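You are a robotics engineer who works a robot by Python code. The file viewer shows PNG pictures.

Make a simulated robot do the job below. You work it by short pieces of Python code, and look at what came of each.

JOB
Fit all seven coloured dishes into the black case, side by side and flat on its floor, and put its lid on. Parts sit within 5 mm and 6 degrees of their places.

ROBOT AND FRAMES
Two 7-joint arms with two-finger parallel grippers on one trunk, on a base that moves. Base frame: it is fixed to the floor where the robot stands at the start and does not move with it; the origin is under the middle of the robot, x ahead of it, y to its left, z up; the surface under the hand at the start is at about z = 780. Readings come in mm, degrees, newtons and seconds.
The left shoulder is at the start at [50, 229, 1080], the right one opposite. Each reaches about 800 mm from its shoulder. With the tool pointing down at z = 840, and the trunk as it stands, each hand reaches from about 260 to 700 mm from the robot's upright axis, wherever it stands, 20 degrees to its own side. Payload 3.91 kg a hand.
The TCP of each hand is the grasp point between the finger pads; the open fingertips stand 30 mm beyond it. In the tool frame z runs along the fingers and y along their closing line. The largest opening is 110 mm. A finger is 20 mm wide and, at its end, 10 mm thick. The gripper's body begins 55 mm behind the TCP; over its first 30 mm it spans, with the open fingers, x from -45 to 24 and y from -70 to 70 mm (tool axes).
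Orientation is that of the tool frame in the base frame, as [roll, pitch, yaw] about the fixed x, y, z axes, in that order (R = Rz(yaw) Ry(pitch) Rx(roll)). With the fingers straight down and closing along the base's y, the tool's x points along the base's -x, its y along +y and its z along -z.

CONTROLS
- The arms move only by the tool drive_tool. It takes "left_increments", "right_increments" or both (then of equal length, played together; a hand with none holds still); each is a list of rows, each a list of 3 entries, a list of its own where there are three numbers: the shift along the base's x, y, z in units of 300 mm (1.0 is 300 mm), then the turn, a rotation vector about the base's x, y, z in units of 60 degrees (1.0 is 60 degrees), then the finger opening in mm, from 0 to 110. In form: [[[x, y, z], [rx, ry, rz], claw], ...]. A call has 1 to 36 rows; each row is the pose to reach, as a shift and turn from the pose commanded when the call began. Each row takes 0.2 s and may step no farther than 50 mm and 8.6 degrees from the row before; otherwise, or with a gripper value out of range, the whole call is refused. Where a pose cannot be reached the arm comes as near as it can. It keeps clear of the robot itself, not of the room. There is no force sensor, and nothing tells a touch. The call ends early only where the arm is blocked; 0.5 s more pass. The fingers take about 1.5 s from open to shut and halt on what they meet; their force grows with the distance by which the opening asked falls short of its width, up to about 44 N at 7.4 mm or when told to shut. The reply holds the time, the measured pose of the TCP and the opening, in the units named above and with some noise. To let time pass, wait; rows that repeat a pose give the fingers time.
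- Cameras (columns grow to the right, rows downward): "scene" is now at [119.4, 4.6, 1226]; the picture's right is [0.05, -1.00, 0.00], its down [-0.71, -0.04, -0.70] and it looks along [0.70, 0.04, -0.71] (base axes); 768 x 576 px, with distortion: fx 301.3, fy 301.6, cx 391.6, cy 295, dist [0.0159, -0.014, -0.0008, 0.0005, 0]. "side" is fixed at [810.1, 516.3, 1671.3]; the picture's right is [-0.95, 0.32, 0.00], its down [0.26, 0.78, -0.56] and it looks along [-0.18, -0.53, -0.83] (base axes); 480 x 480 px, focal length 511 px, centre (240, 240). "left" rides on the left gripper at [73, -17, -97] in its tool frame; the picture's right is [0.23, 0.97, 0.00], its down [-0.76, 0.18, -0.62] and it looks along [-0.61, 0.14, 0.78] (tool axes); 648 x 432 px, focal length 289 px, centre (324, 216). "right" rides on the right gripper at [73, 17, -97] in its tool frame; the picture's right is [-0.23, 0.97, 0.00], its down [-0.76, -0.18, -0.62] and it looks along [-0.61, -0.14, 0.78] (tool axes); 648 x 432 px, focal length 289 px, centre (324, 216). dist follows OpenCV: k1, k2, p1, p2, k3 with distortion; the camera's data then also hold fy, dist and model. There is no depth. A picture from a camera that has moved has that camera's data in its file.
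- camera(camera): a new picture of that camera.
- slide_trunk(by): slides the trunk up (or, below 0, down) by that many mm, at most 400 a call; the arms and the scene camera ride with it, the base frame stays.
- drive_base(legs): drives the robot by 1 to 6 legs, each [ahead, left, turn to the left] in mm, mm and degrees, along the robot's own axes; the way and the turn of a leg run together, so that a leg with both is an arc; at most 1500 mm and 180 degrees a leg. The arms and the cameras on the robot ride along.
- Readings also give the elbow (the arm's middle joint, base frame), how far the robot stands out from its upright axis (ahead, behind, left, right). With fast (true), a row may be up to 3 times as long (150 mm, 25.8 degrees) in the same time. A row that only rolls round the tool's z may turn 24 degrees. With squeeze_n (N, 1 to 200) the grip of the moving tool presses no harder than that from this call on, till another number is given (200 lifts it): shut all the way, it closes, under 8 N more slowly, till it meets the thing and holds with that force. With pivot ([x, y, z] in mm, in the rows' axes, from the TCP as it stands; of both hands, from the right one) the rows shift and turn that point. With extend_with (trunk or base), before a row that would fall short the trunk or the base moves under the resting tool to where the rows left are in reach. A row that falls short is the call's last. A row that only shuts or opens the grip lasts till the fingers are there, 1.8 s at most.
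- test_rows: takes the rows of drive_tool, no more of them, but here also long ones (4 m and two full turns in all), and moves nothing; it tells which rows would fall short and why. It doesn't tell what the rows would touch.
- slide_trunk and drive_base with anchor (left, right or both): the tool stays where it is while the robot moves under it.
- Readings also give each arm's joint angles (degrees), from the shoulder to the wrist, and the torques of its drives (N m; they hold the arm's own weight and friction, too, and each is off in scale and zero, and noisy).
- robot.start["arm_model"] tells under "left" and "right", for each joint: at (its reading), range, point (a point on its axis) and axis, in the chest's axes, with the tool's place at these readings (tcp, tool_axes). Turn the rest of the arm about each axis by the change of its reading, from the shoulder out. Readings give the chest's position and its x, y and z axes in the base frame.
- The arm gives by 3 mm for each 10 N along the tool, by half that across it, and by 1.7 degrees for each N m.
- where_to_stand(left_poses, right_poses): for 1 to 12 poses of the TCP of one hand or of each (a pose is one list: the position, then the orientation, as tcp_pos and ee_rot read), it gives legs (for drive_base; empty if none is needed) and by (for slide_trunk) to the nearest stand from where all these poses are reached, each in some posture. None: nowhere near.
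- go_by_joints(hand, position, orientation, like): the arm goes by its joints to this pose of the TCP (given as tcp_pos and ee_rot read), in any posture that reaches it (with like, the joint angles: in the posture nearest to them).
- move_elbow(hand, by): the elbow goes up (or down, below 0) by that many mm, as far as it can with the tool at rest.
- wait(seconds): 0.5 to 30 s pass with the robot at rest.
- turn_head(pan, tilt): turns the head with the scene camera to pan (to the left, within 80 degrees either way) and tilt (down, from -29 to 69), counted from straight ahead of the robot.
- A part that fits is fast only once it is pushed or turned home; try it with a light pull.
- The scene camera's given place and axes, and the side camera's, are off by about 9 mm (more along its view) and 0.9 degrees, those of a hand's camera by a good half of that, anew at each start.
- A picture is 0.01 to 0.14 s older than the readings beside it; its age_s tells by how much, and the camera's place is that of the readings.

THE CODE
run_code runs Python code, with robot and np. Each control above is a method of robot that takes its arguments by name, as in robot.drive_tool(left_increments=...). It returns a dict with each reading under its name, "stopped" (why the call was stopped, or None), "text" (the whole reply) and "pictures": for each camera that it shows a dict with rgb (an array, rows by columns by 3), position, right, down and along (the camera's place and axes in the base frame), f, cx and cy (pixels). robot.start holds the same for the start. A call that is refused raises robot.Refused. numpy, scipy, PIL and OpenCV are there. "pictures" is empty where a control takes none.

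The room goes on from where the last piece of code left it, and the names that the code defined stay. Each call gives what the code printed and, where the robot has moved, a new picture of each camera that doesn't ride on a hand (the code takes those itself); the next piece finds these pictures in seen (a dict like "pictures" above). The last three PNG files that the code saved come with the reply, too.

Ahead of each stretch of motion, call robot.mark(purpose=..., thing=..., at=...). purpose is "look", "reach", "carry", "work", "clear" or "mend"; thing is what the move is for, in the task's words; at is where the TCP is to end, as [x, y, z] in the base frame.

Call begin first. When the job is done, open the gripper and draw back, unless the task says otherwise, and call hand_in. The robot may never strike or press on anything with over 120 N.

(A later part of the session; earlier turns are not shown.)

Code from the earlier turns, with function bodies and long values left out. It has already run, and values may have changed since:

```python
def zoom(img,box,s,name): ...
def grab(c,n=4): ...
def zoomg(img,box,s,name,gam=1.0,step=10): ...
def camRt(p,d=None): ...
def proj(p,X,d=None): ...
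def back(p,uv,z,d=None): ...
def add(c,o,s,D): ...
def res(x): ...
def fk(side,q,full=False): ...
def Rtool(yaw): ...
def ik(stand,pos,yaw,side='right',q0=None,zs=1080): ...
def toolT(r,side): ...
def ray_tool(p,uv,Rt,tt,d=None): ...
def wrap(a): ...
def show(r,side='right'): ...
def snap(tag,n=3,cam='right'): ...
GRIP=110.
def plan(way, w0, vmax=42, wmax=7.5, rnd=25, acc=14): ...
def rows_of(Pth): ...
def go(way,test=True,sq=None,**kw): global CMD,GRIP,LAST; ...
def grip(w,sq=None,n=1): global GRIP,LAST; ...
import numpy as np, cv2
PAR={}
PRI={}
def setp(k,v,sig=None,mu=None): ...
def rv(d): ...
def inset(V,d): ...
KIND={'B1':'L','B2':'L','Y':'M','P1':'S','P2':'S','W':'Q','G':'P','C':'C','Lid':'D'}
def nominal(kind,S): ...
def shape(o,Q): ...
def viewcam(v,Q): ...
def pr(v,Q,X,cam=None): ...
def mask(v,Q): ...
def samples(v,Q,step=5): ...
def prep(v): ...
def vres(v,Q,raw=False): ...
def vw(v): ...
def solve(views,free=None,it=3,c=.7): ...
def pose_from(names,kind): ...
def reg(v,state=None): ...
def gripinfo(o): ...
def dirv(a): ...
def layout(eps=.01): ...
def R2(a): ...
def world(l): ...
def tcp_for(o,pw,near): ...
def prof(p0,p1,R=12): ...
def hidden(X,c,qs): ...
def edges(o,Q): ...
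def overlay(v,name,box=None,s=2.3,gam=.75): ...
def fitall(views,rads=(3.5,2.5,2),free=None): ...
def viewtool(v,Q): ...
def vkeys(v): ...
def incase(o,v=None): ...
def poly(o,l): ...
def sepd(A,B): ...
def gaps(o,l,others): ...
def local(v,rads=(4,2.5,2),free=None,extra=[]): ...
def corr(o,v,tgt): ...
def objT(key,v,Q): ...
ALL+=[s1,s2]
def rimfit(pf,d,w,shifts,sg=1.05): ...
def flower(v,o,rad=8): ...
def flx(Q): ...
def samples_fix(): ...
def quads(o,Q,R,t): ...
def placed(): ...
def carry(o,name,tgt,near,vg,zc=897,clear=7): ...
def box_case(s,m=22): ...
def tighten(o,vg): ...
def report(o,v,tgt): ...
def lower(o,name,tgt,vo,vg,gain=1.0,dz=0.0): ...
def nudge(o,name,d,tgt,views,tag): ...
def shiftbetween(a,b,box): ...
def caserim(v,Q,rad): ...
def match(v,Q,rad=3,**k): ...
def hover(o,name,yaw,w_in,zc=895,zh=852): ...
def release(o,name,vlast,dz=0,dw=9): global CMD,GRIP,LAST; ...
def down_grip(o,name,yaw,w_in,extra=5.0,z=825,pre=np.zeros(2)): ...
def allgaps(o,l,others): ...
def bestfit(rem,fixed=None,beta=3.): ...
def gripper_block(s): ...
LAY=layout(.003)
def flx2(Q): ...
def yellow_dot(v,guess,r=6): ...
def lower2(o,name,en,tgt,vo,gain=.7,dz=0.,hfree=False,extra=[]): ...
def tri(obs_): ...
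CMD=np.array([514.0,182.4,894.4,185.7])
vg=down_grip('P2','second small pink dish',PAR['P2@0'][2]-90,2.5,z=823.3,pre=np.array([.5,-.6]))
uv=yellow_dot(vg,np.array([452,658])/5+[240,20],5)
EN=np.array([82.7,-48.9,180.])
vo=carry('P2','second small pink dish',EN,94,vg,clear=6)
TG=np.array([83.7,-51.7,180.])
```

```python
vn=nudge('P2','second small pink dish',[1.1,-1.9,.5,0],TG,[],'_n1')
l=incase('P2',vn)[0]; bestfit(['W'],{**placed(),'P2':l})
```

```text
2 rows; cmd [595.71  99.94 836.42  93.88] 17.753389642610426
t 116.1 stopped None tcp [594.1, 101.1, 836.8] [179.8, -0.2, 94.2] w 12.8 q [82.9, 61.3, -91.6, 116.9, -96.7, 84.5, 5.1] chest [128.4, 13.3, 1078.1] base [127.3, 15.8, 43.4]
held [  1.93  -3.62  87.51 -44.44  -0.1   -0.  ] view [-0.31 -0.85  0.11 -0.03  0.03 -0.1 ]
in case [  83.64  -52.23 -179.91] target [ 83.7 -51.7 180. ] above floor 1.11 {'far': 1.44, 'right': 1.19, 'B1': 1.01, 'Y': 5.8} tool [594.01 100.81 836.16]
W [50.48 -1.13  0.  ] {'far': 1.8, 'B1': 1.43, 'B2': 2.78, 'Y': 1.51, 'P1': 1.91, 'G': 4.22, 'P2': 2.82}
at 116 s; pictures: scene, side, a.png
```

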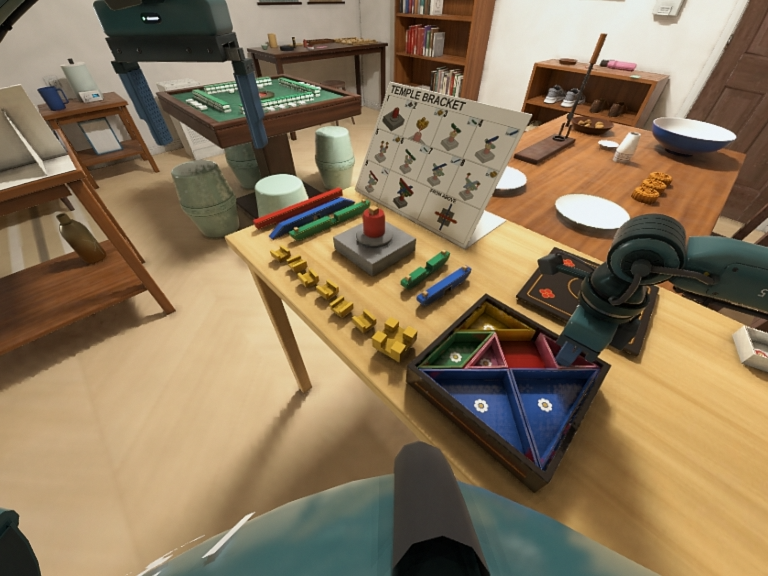

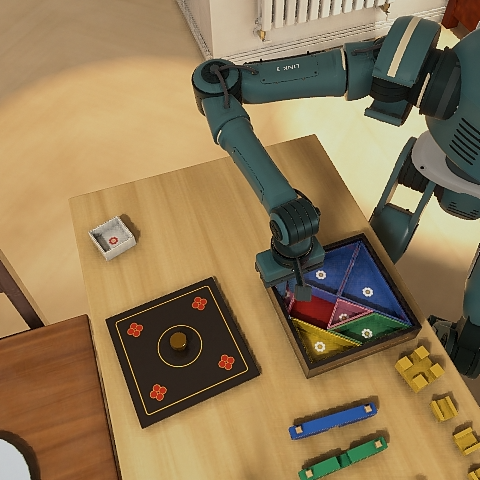

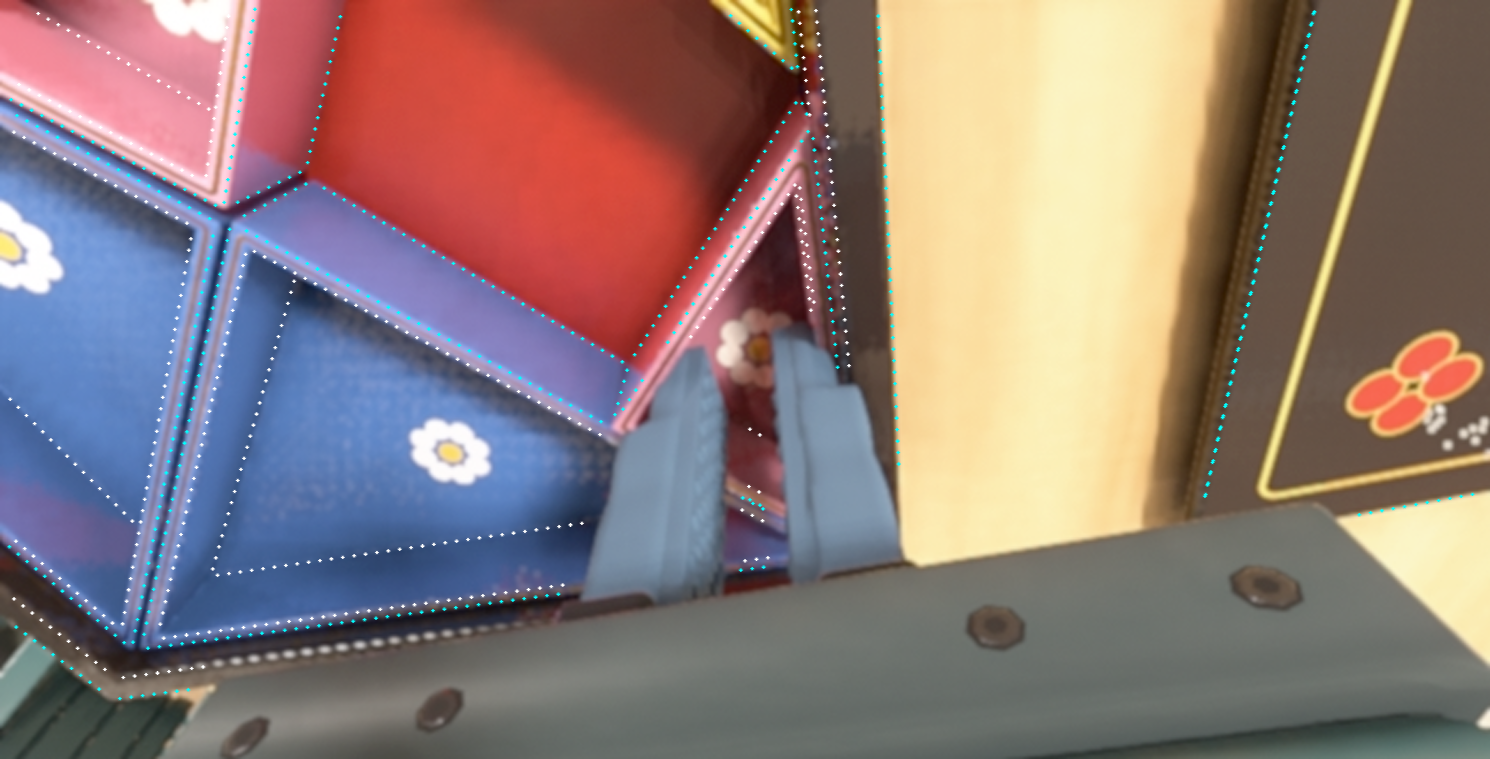

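```python
def gripinfo(o):
    O,I,h,f,_=shape(o,PAR); k=KIND[o]
    if k in 'LMS': a,b=I[1,0],I[0,0]-10; return (a+b)/2,b-a-20
    if k=='Q': return 0,I[0,0]*2**.5-20
    return 0,2*I[1,1]-20
LAY['W'][2]=90.
vr=release('P2','second small pink dish',vn,dz=-.8)
vh,sh=hover('W','white square dish',PAR['W@0'][2]+45,32)
print(viewtool(vh,PAR)[1]-CMD[:3])
sh['block']=gripper_block(sh) if False else []
s2=reg(snap('W_hover_side',4,'side')); s2['block']=gripper_block(s2)
ALL+=[sh,s2]
local(vr,(4,2.5,2),free=lambda k:k in('v:P2_rel','i:P2')); print('P2',incase('P2')[0])
overlay(vr,'a.png'); local(sh,(3,2),free=lambda k:k=='v:'+sh['tag']); overlay(sh,'c.png',box_case(sh),5)
```

```text
t 116.8 stopped None tcp [595.5, 99.9, 835.9] [179.8, -0.2, 94.2] w 3.7 q [82.8, 61.4, -91.6, 117.0, -96.9, 84.4, 5.2] chest [128.4, 13.3, 1078.1] base [127.3, 15.8, 43.4]
14 rows; cmd [ 885.28 -139.22  852.    108.24] 32.0
t 120.2 stopped None tcp [884.5, -138.9, 851.2] [-180.0, -0.1, 108.2] w 31.6 q [80.9, 70.9, -84.6, 52.5, -90.4, 85.6, -83.6] chest [129.5, 14.1, 1081.7] base [127.3, 15.8, 43.4]
W [ 885.28 -139.22   63.24] -> [ 883.96 -138.48   63.32] [ 0.   -0.   -0.35 -0.02 -0.   -0.  ]
[-0.51 -0.06 -1.76]
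P2 [  84.01  -52.32 -179.25]
at 120 s; pictures: scene, side, b.png, a.png, c.png
```

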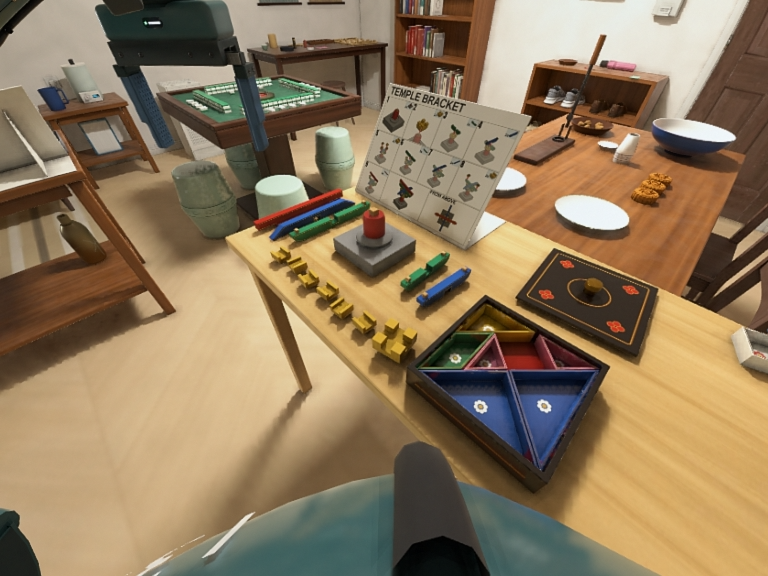

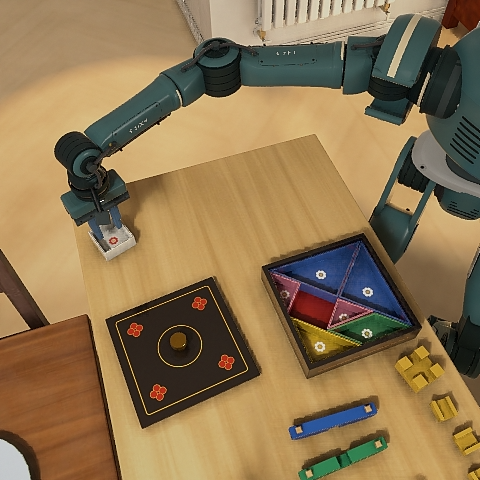

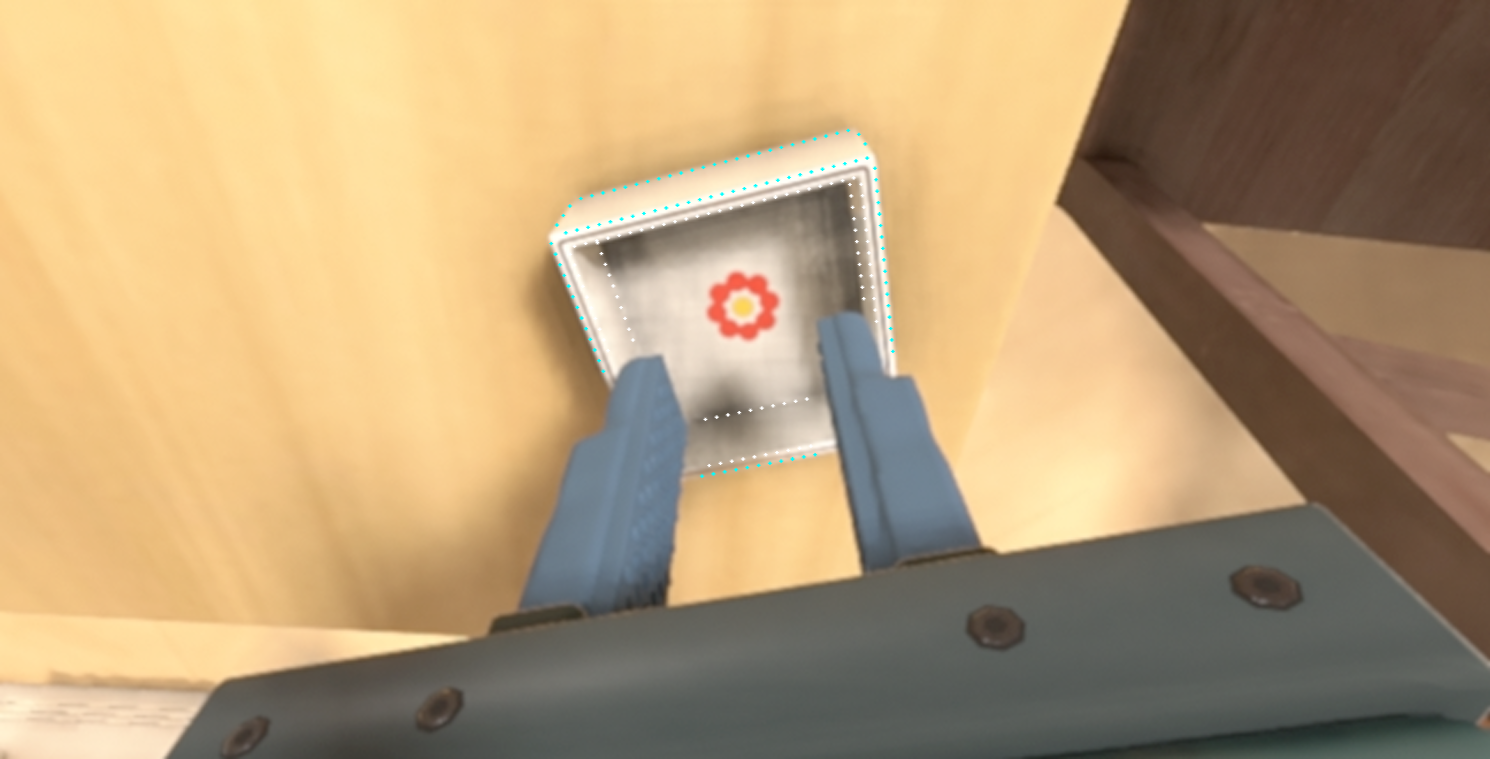

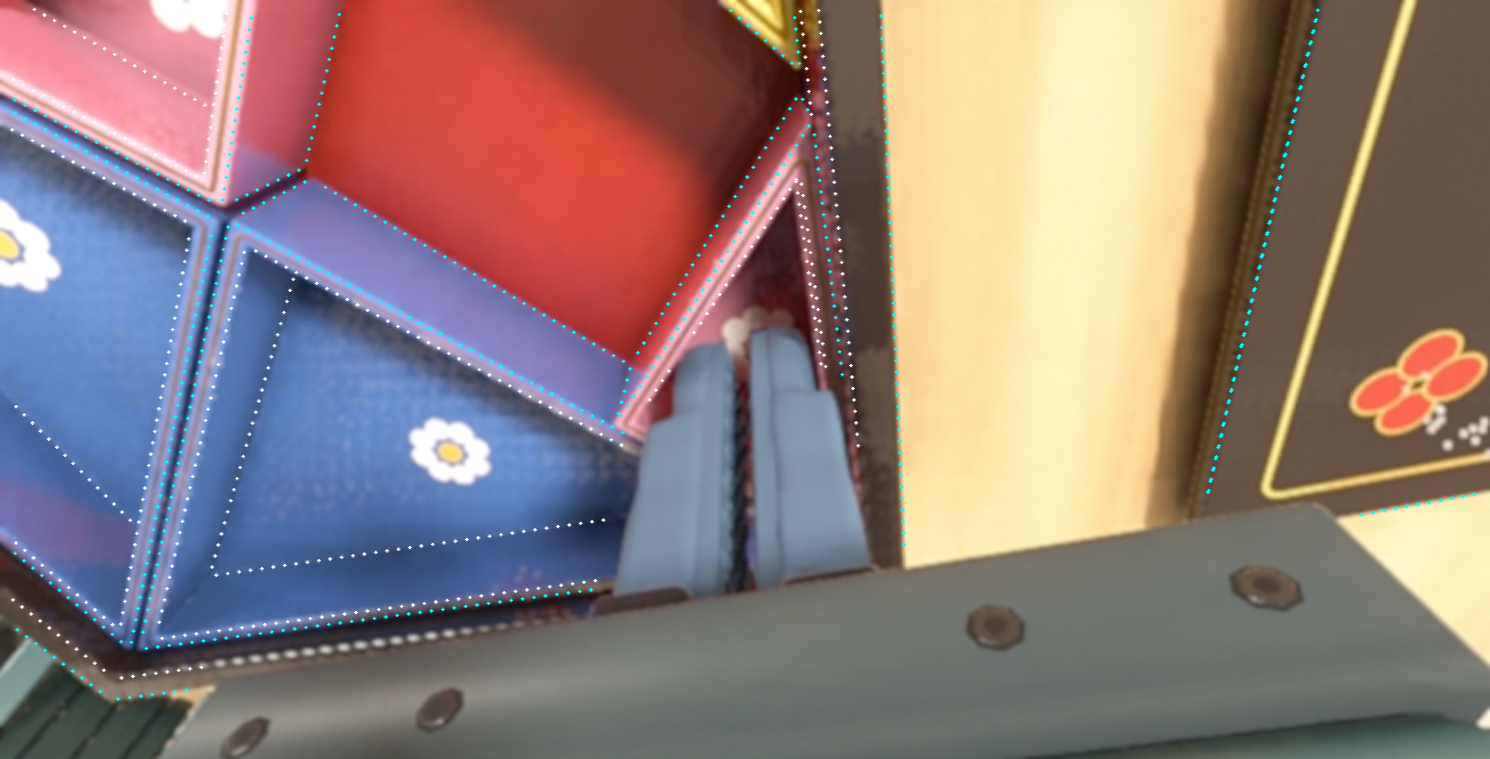

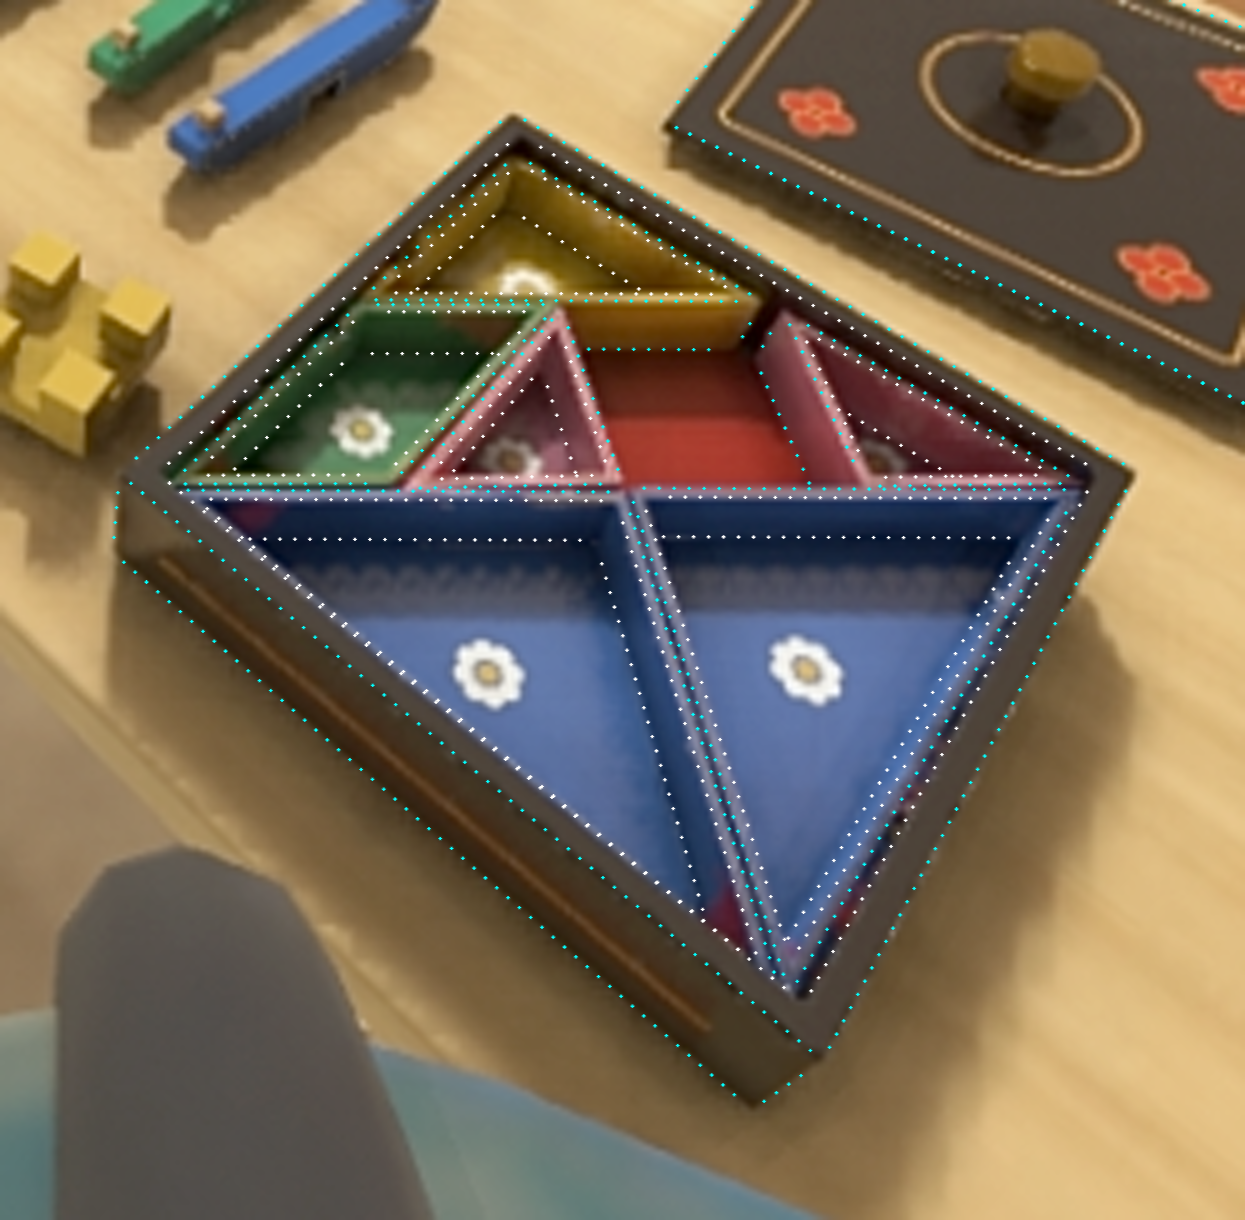

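```python
vg=down_grip('W','white square dish',PAR['W@0'][2]+45,32,extra=2.2,z=823,pre=np.array([.4,0]))
overlay(vg,'b.png',(200,30,440,260),5)
```

```text
4 rows; cmd [ 884.8  -139.81  823.    108.32] 32.0
t 121.3 stopped None tcp [884.3, -139.9, 823.5] [-180.0, -0.1, 108.2] w 31.6 q [77.2, 70.2, -85.0, 51.4, -89.0, 81.8, -84.1] chest [129.5, 14.1, 1081.7] base [127.3, 15.8, 43.4]
t 126.5 stopped None tcp [884.3, -139.8, 823.5] [-180.0, -0.1, 108.2] w 43.5 q [77.2, 70.2, -85.0, 51.4, -89.0, 81.8, -84.1] chest [129.5, 14.1, 1081.7] base [127.3, 15.8, 43.4]
contact expected 42.4820066220967
before [  1.36  -0.09 -44.88 -43.86   0.     0.  ]
held [  1.74  -0.41 -44.9  -43.84   0.05   0.04] [ 0.  0.  0. -0. -0. -0.]
    ob 0 [0.2 0.1 0.3 0.2 0.1 0.3 0.4 0.4 0.4 0.3 0.3 0.2 0.3 0.5]
    rc 0 [-0.3 -0.2 -0.2 -0.2 -0.2 -0.2 -0.2 -0.2 -0.2 -0.1]
    rc 1 [-0.1  0.  -0. ]
    rc 2 [-0.1  0.2 -0.1 -0.1  0.2]
    rc 3 [-0.2 -0.2 -0.1]
    ov 0 [-0.2 -0.3 -0.1]
    ov 1 [-0.2 -0.1  0.1  0.1 -0.2]
at 127 s; pictures: scene, side, a.png, b.png
```

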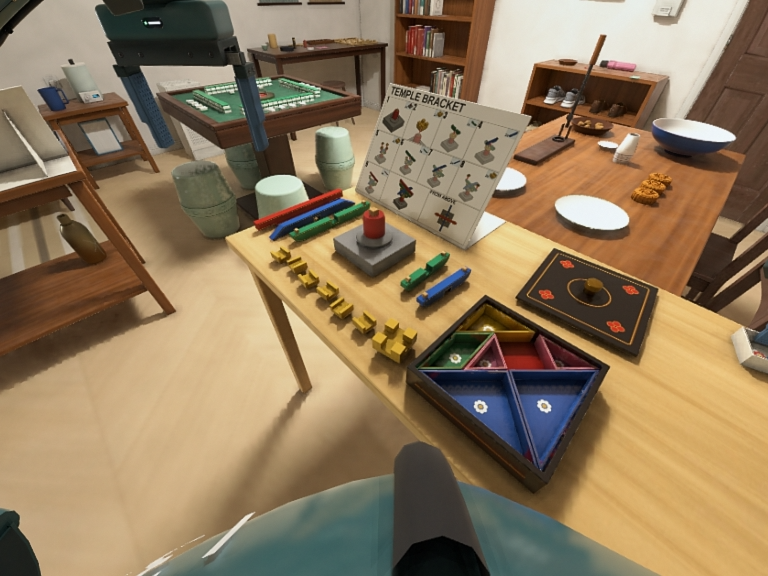

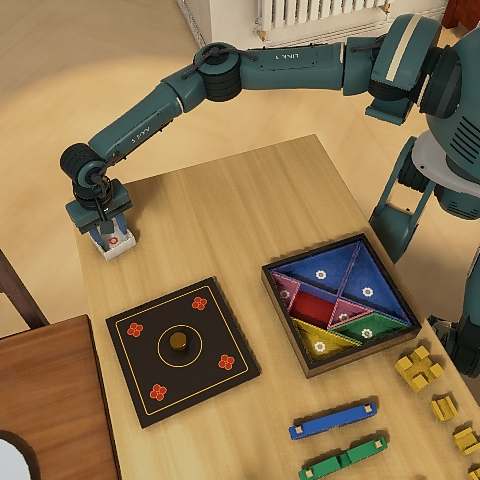

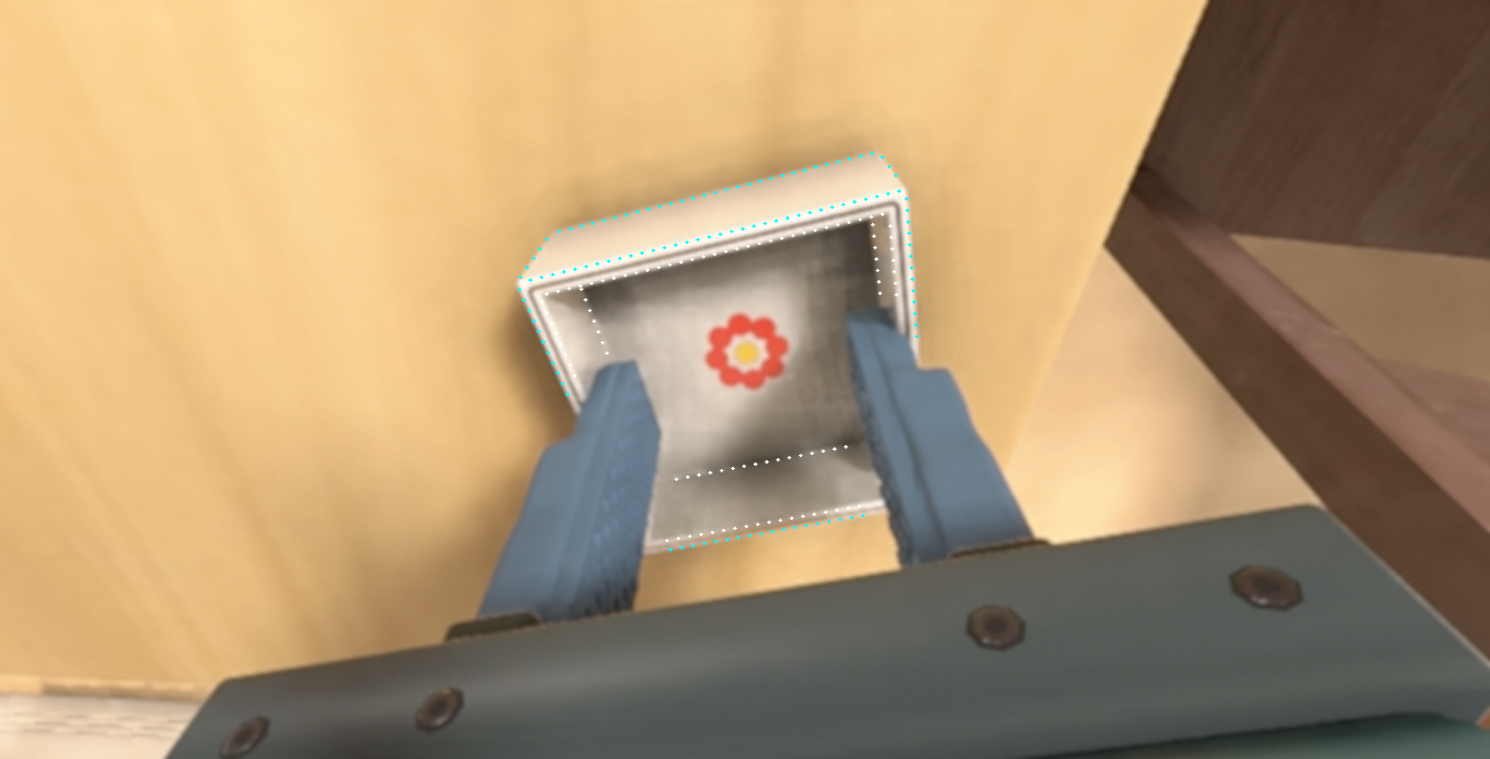

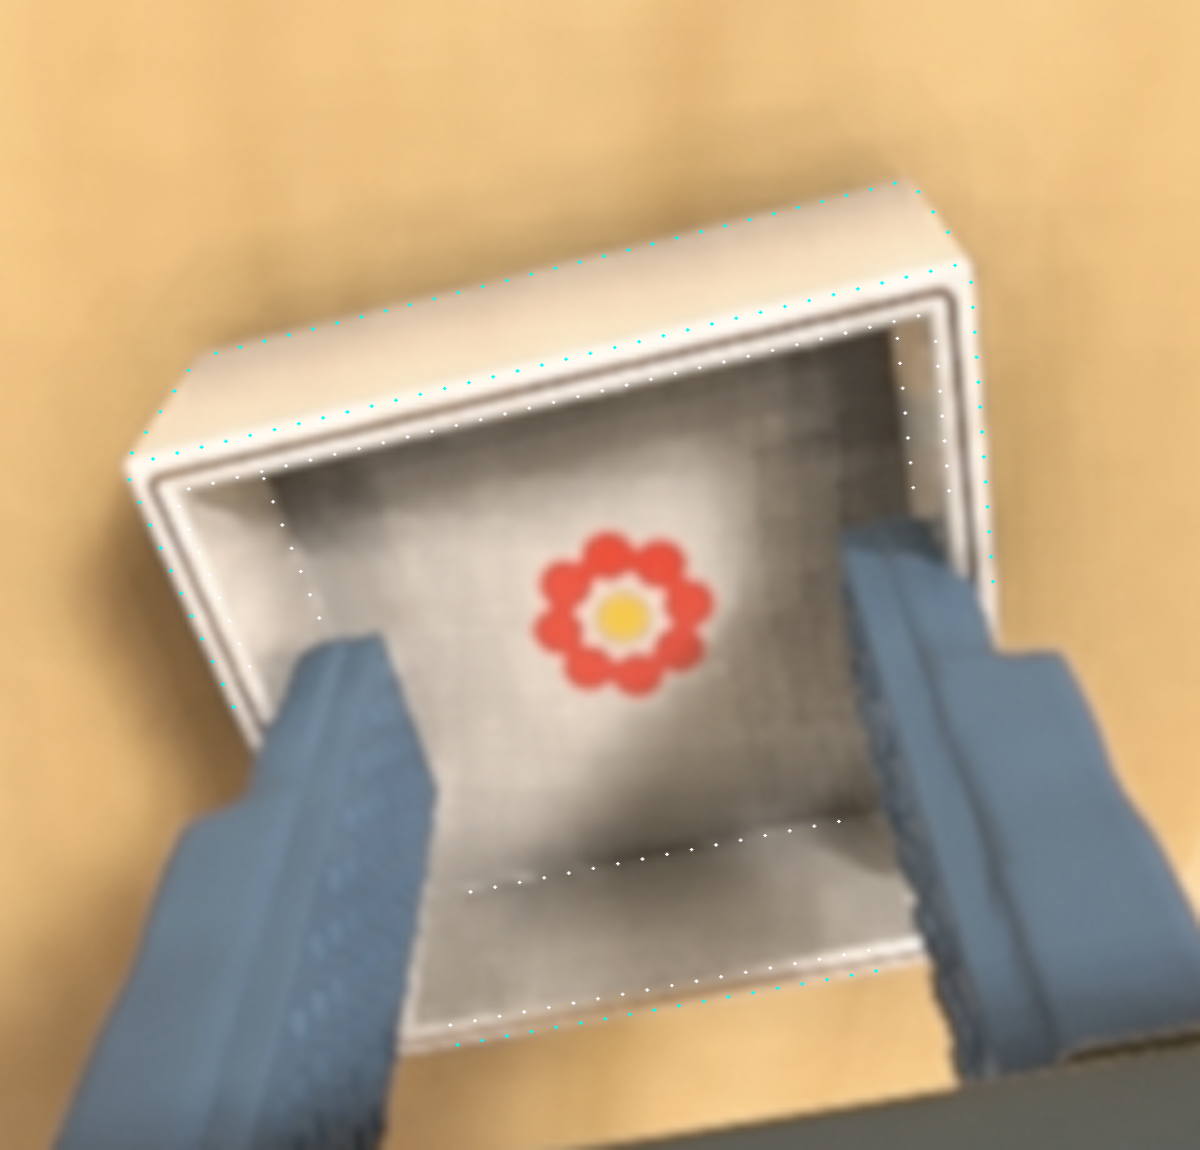

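```python
setp('h:W',PAR['h:W'].copy(),[.05,.05,.05,.05,.02,.02])
for k in ('i:B1','i:G','i:Y','i:B2','i:P1','i:P2'): PRI[k]=(PAR[k].copy(),np.array([3.,3,3]))
tags=['B2_rel','P1_over','P1_low','P1_rel','P1_up','P2_over','P2_low','P2_n1','P2_rel','W_hover_scene','W_hover_side','Y_rel']
REC=[x for x in ALL if x['tag'] in tags]
SD=fitall(REC,(2.5,2),lambda k:k.startswith('v:') or k.startswith('i:'))
Pl=placed()
for o in Pl: print(o,Pl[o],SD['i:'+o],gaps(o,Pl[o],{k:m for k,m in Pl.items() if k!=o}))
TG=bestfit(['W'])['W']
vo=carry('W','white square dish',TG,136,vg,clear=4)
```

```text
B1 [  0.44 -66.91  89.58] [0.07 0.06 0.05] {'far': 3.18, 'near': 3.58, 'right': 0.87, 'B2': 1.74, 'P2': 0.82, 'P1': 1.74}
B2 [-66.56  -1.04  -0.58] [0.07 0.07 0.05] {'near': 0.94, 'left': 4.1, 'right': 2.67, 'B1': 1.74, 'P1': 0.66, 'G': 1.79}
Y [66.05 66.64 44.61] [0.11 0.09 0.06] {'far': 2.22, 'left': 1.41, 'P2': 5.8, 'P1': 3.43, 'G': 1.82}
P2 [  84.09  -52.32 -179.12] [0.12 0.16 0.19] {'far': 0.34, 'right': 1.32, 'B1': 0.82, 'Y': 5.8}
P1 [  0.24  32.08 -88.31] [0.08 0.06 0.14] {'B1': 1.74, 'B2': 0.66, 'Y': 3.43, 'G': 1.52}
G [-24.51  74.37   0.05] [0.1  0.06 0.1 ] {'near': 3.86, 'left': 2.43, 'B2': 1.79, 'Y': 1.82, 'P1': 1.52}
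W [50.64 -1.07 90.  ] {'far': 1.63, 'B1': 1.44, 'B2': 3.07, 'Y': 1.61, 'P2': 2.51, 'P1': 1.72, 'G': 4.24}
17 rows; cmd [564.32 151.93 873.4  136.36] 48.6820066220967
t 130.4 stopped None tcp [564.8, 154.0, 873.7] [179.9, -0.1, 136.4] w 43.5 q [86.3, 50.7, -88.7, 114.3, -92.8, 89.4, -29.7] chest [128.9, 14.3, 1079.1] base [127.3, 15.8, 43.4]
held [  1.76  -0.41 -44.91 -43.84   0.05   0.04] view [-0.38 -0.35 -0.29 -0.01  0.05  0.12]
in case [50.8   0.59 90.25] target [50.64 -1.07 90.  ] z 828.9777282476228 tilt 0.132580341808812 {'far': 1.48, 'B1': 2.58, 'B2': 4.2, 'Y': 0.19, 'P2': 3.71, 'P1': 0.83, 'G': 3.03} tool [564.46 153.44 872.82]
at 130 s; pictures: scene, side, a.png, b.png
```

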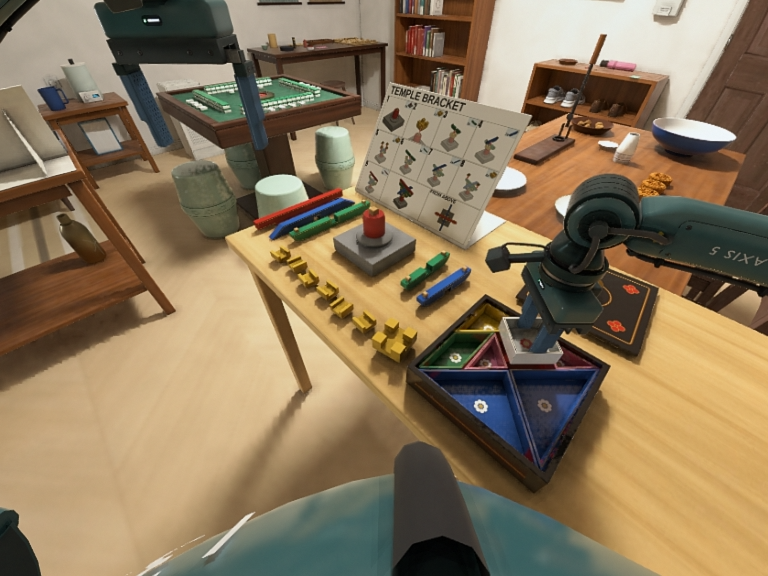

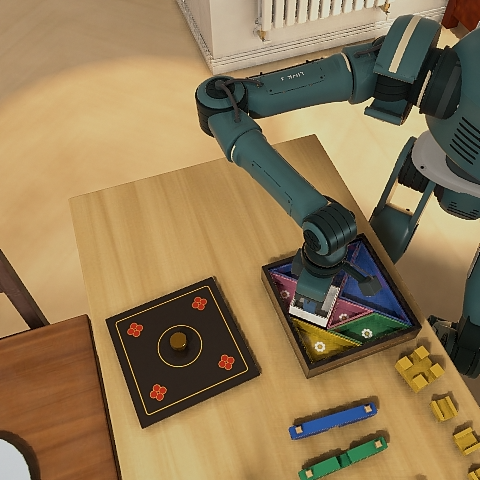

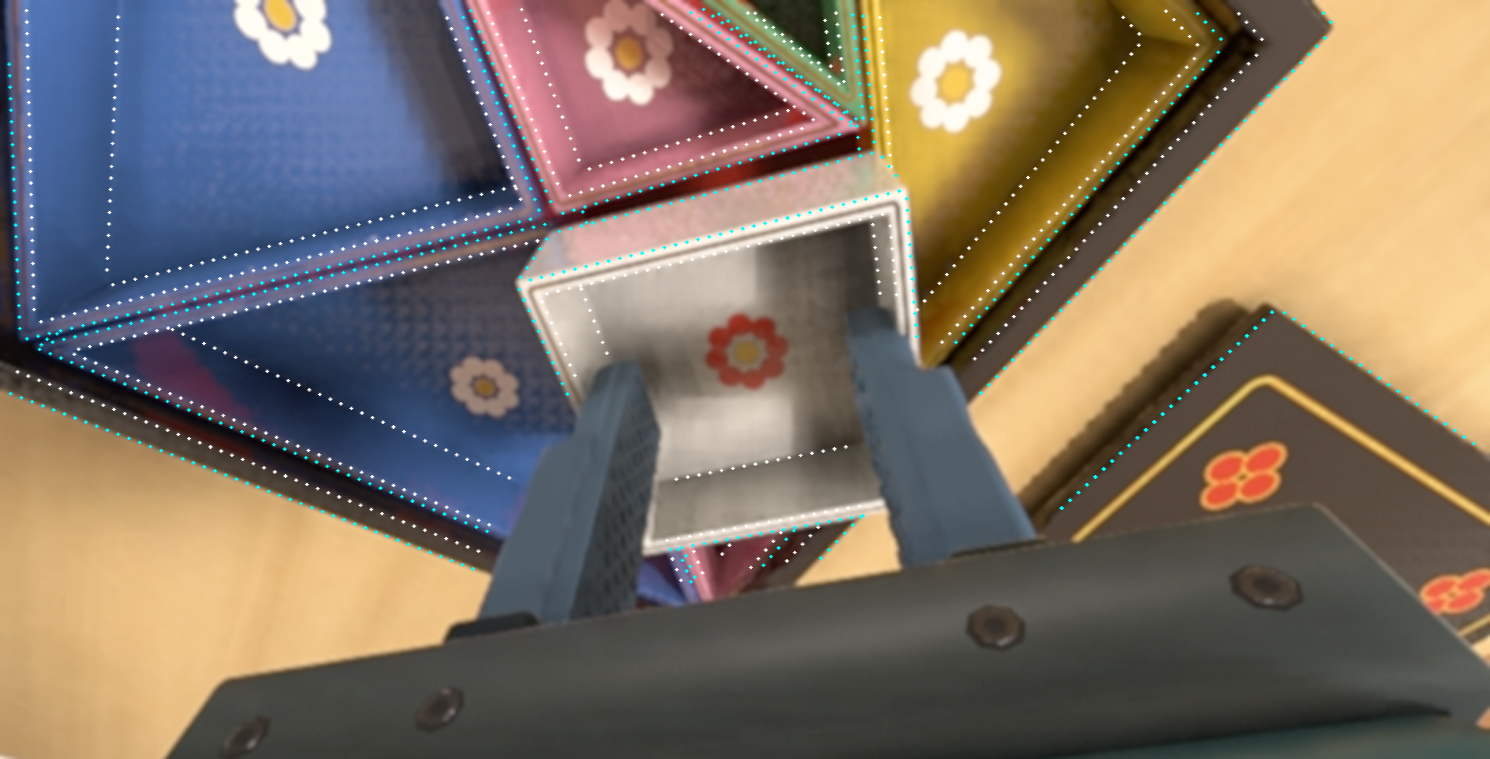

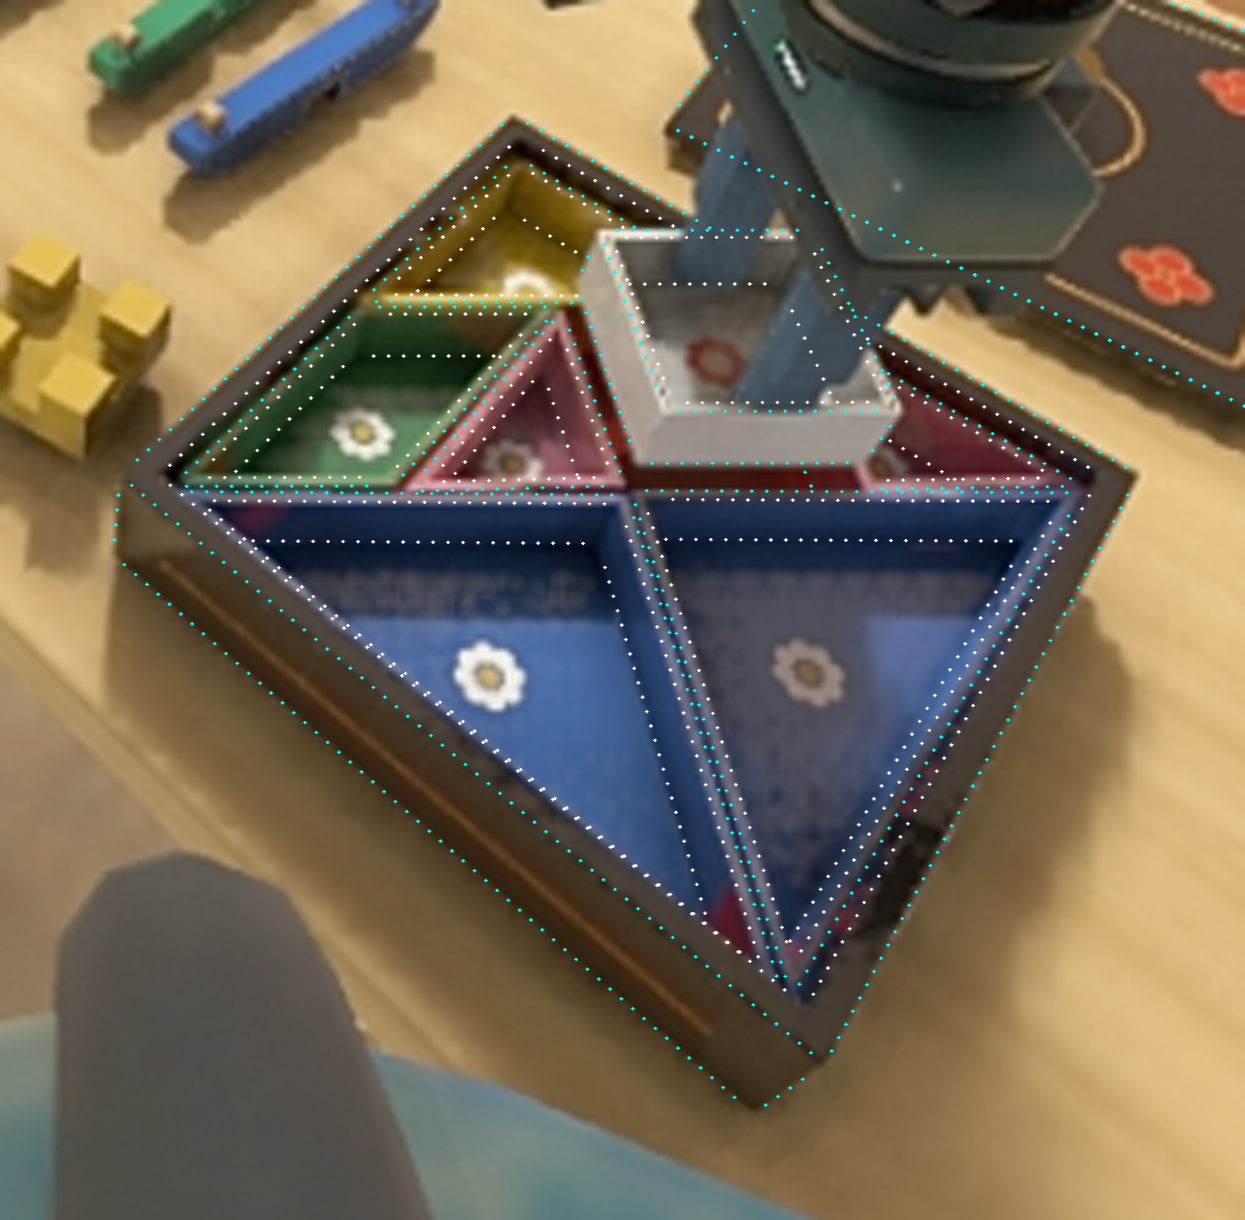

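```python
TG=np.array([50.55,-1.0,89.7]); print(gaps('W',TG,placed()))
d=corr('W',vo,TG); print(d)
T=CMD+[d[0]*.8,d[1]*.75,-8.3,d[3]]
robot.mark(purpose='carry',thing='white square dish',at=[float(T[0]),float(T[1]),float(CMD[2]+d[2])])
go([[T[0],T[1],CMD[2]-2,T[3],GRIP],[*T,GRIP]],vmax=4,acc=2.5,rnd=1)
v2=reg(snap('W_near')); ALL.append(v2); local(v2,(4,2.5,2),free=lambda k:k=='v:W_near'); report('W',v2,TG); overlay(v2,'a.png')
```

```text
{'far': 1.73, 'B1': 1.6, 'B2': 3.23, 'Y': 1.79, 'P2': 2.46, 'P1': 1.43, 'G': 4.31}
[ -0.22  -1.61 -38.35  -0.55]
4 rows; cmd [564.14 150.73 865.1  135.81] 48.6820066220967
t 131.4 stopped None tcp [563.2, 150.7, 865.7] [179.8, -0.1, 136.0] w 43.5 q [85.4, 51.1, -89.2, 114.8, -93.8, 88.6, -29.1] chest [128.9, 14.3, 1079.1] base [127.3, 15.8, 43.4]
held [  1.76  -0.41 -44.91 -43.84   0.05   0.04] view [ 0.02 -0.08 -0.02  0.02  0.06  0.08]
in case [49.7  -1.87 89.79] target [50.55 -1.   89.7 ] above floor 30.9 {'far': 2.58, 'B1': 0.33, 'B2': 1.96, 'Y': 2.96, 'P2': 2.49, 'P1': 1.5, 'G': 4.27} tool [563.45 150.9  865.36]
at 131 s; pictures: scene, side, a.png
```

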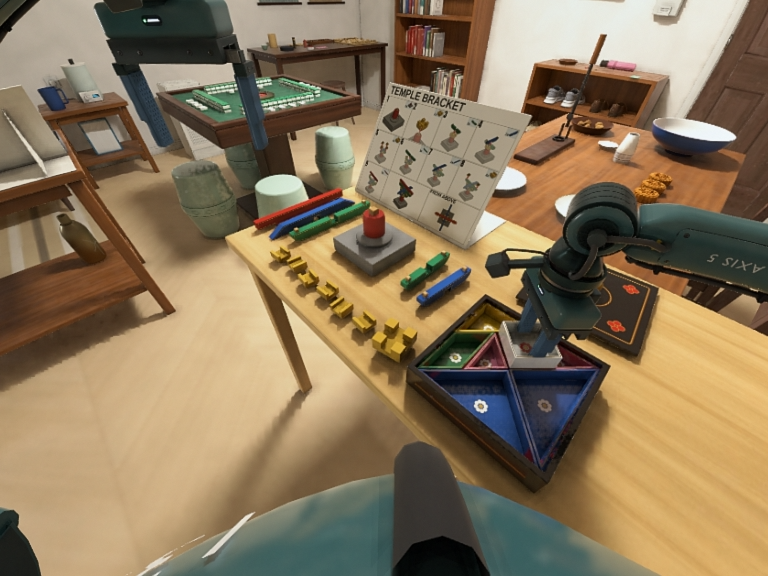

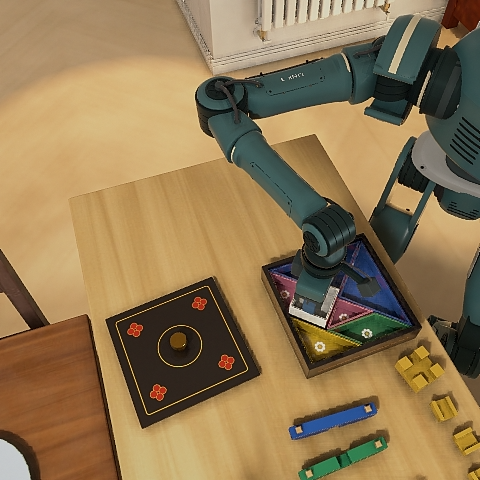

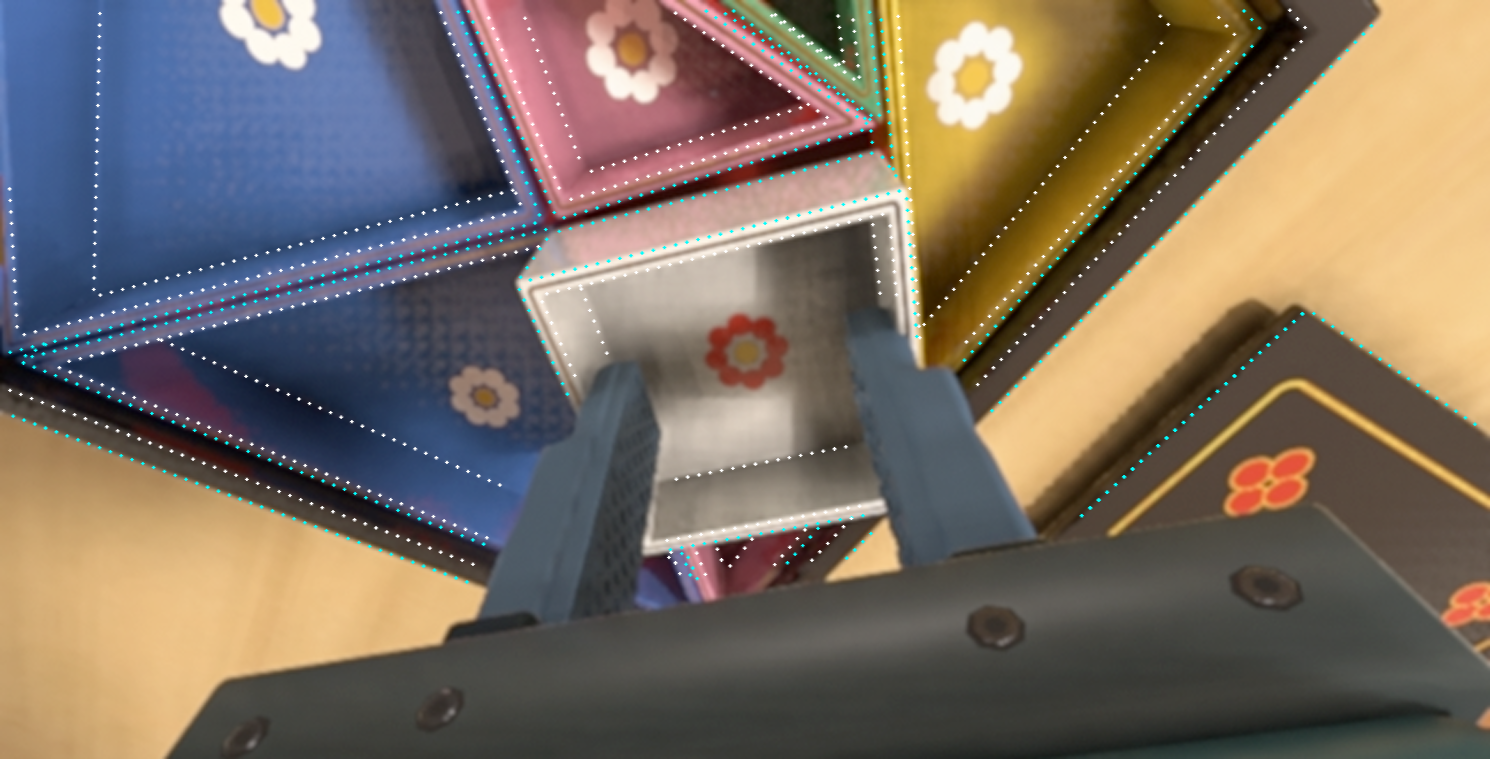

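```python
d=corr('W',v2,TG); print(d)
T=CMD+[d[0]*.8,d[1]*.8,-9,d[3]*.5]
go([[T[0],T[1],CMD[2]-.8,T[3],GRIP],[*T,GRIP]],vmax=2.6,acc=1.8,rnd=.3)
v3=reg(snap('W_in')); ALL.append(v3); local(v3,(4,2.5,2),free=lambda k:k=='v:W_in'); report('W',v3,TG); overlay(v3,'a.png')
```

```text
[  0.83   0.89 -30.9   -0.09]
6 rows; cmd [564.8  151.44 856.1  135.77] 48.6820066220967
t 132.7 stopped None tcp [564.3, 150.9, 854.9] [179.8, -0.1, 136.0] w 43.5 q [84.3, 51.1, -89.7, 114.4, -95.0, 87.6, -29.4] chest [128.9, 14.3, 1079.1] base [127.3, 15.8, 43.4]
held [  1.76  -0.41 -44.91 -43.84   0.05   0.04] view [ 0.26 -0.13  0.62 -0.02  0.08 -0.02]
in case [51.11 -2.11 89.65] target [50.55 -1.   89.7 ] above floor 20.74 {'far': 1.17, 'B1': 1.25, 'B2': 2.99, 'Y': 2.2, 'P2': 1.24, 'P1': 2.59, 'G': 5.53} tool [564.83 150.74 855.2 ]
at 133 s; pictures: scene, side, a.png
```

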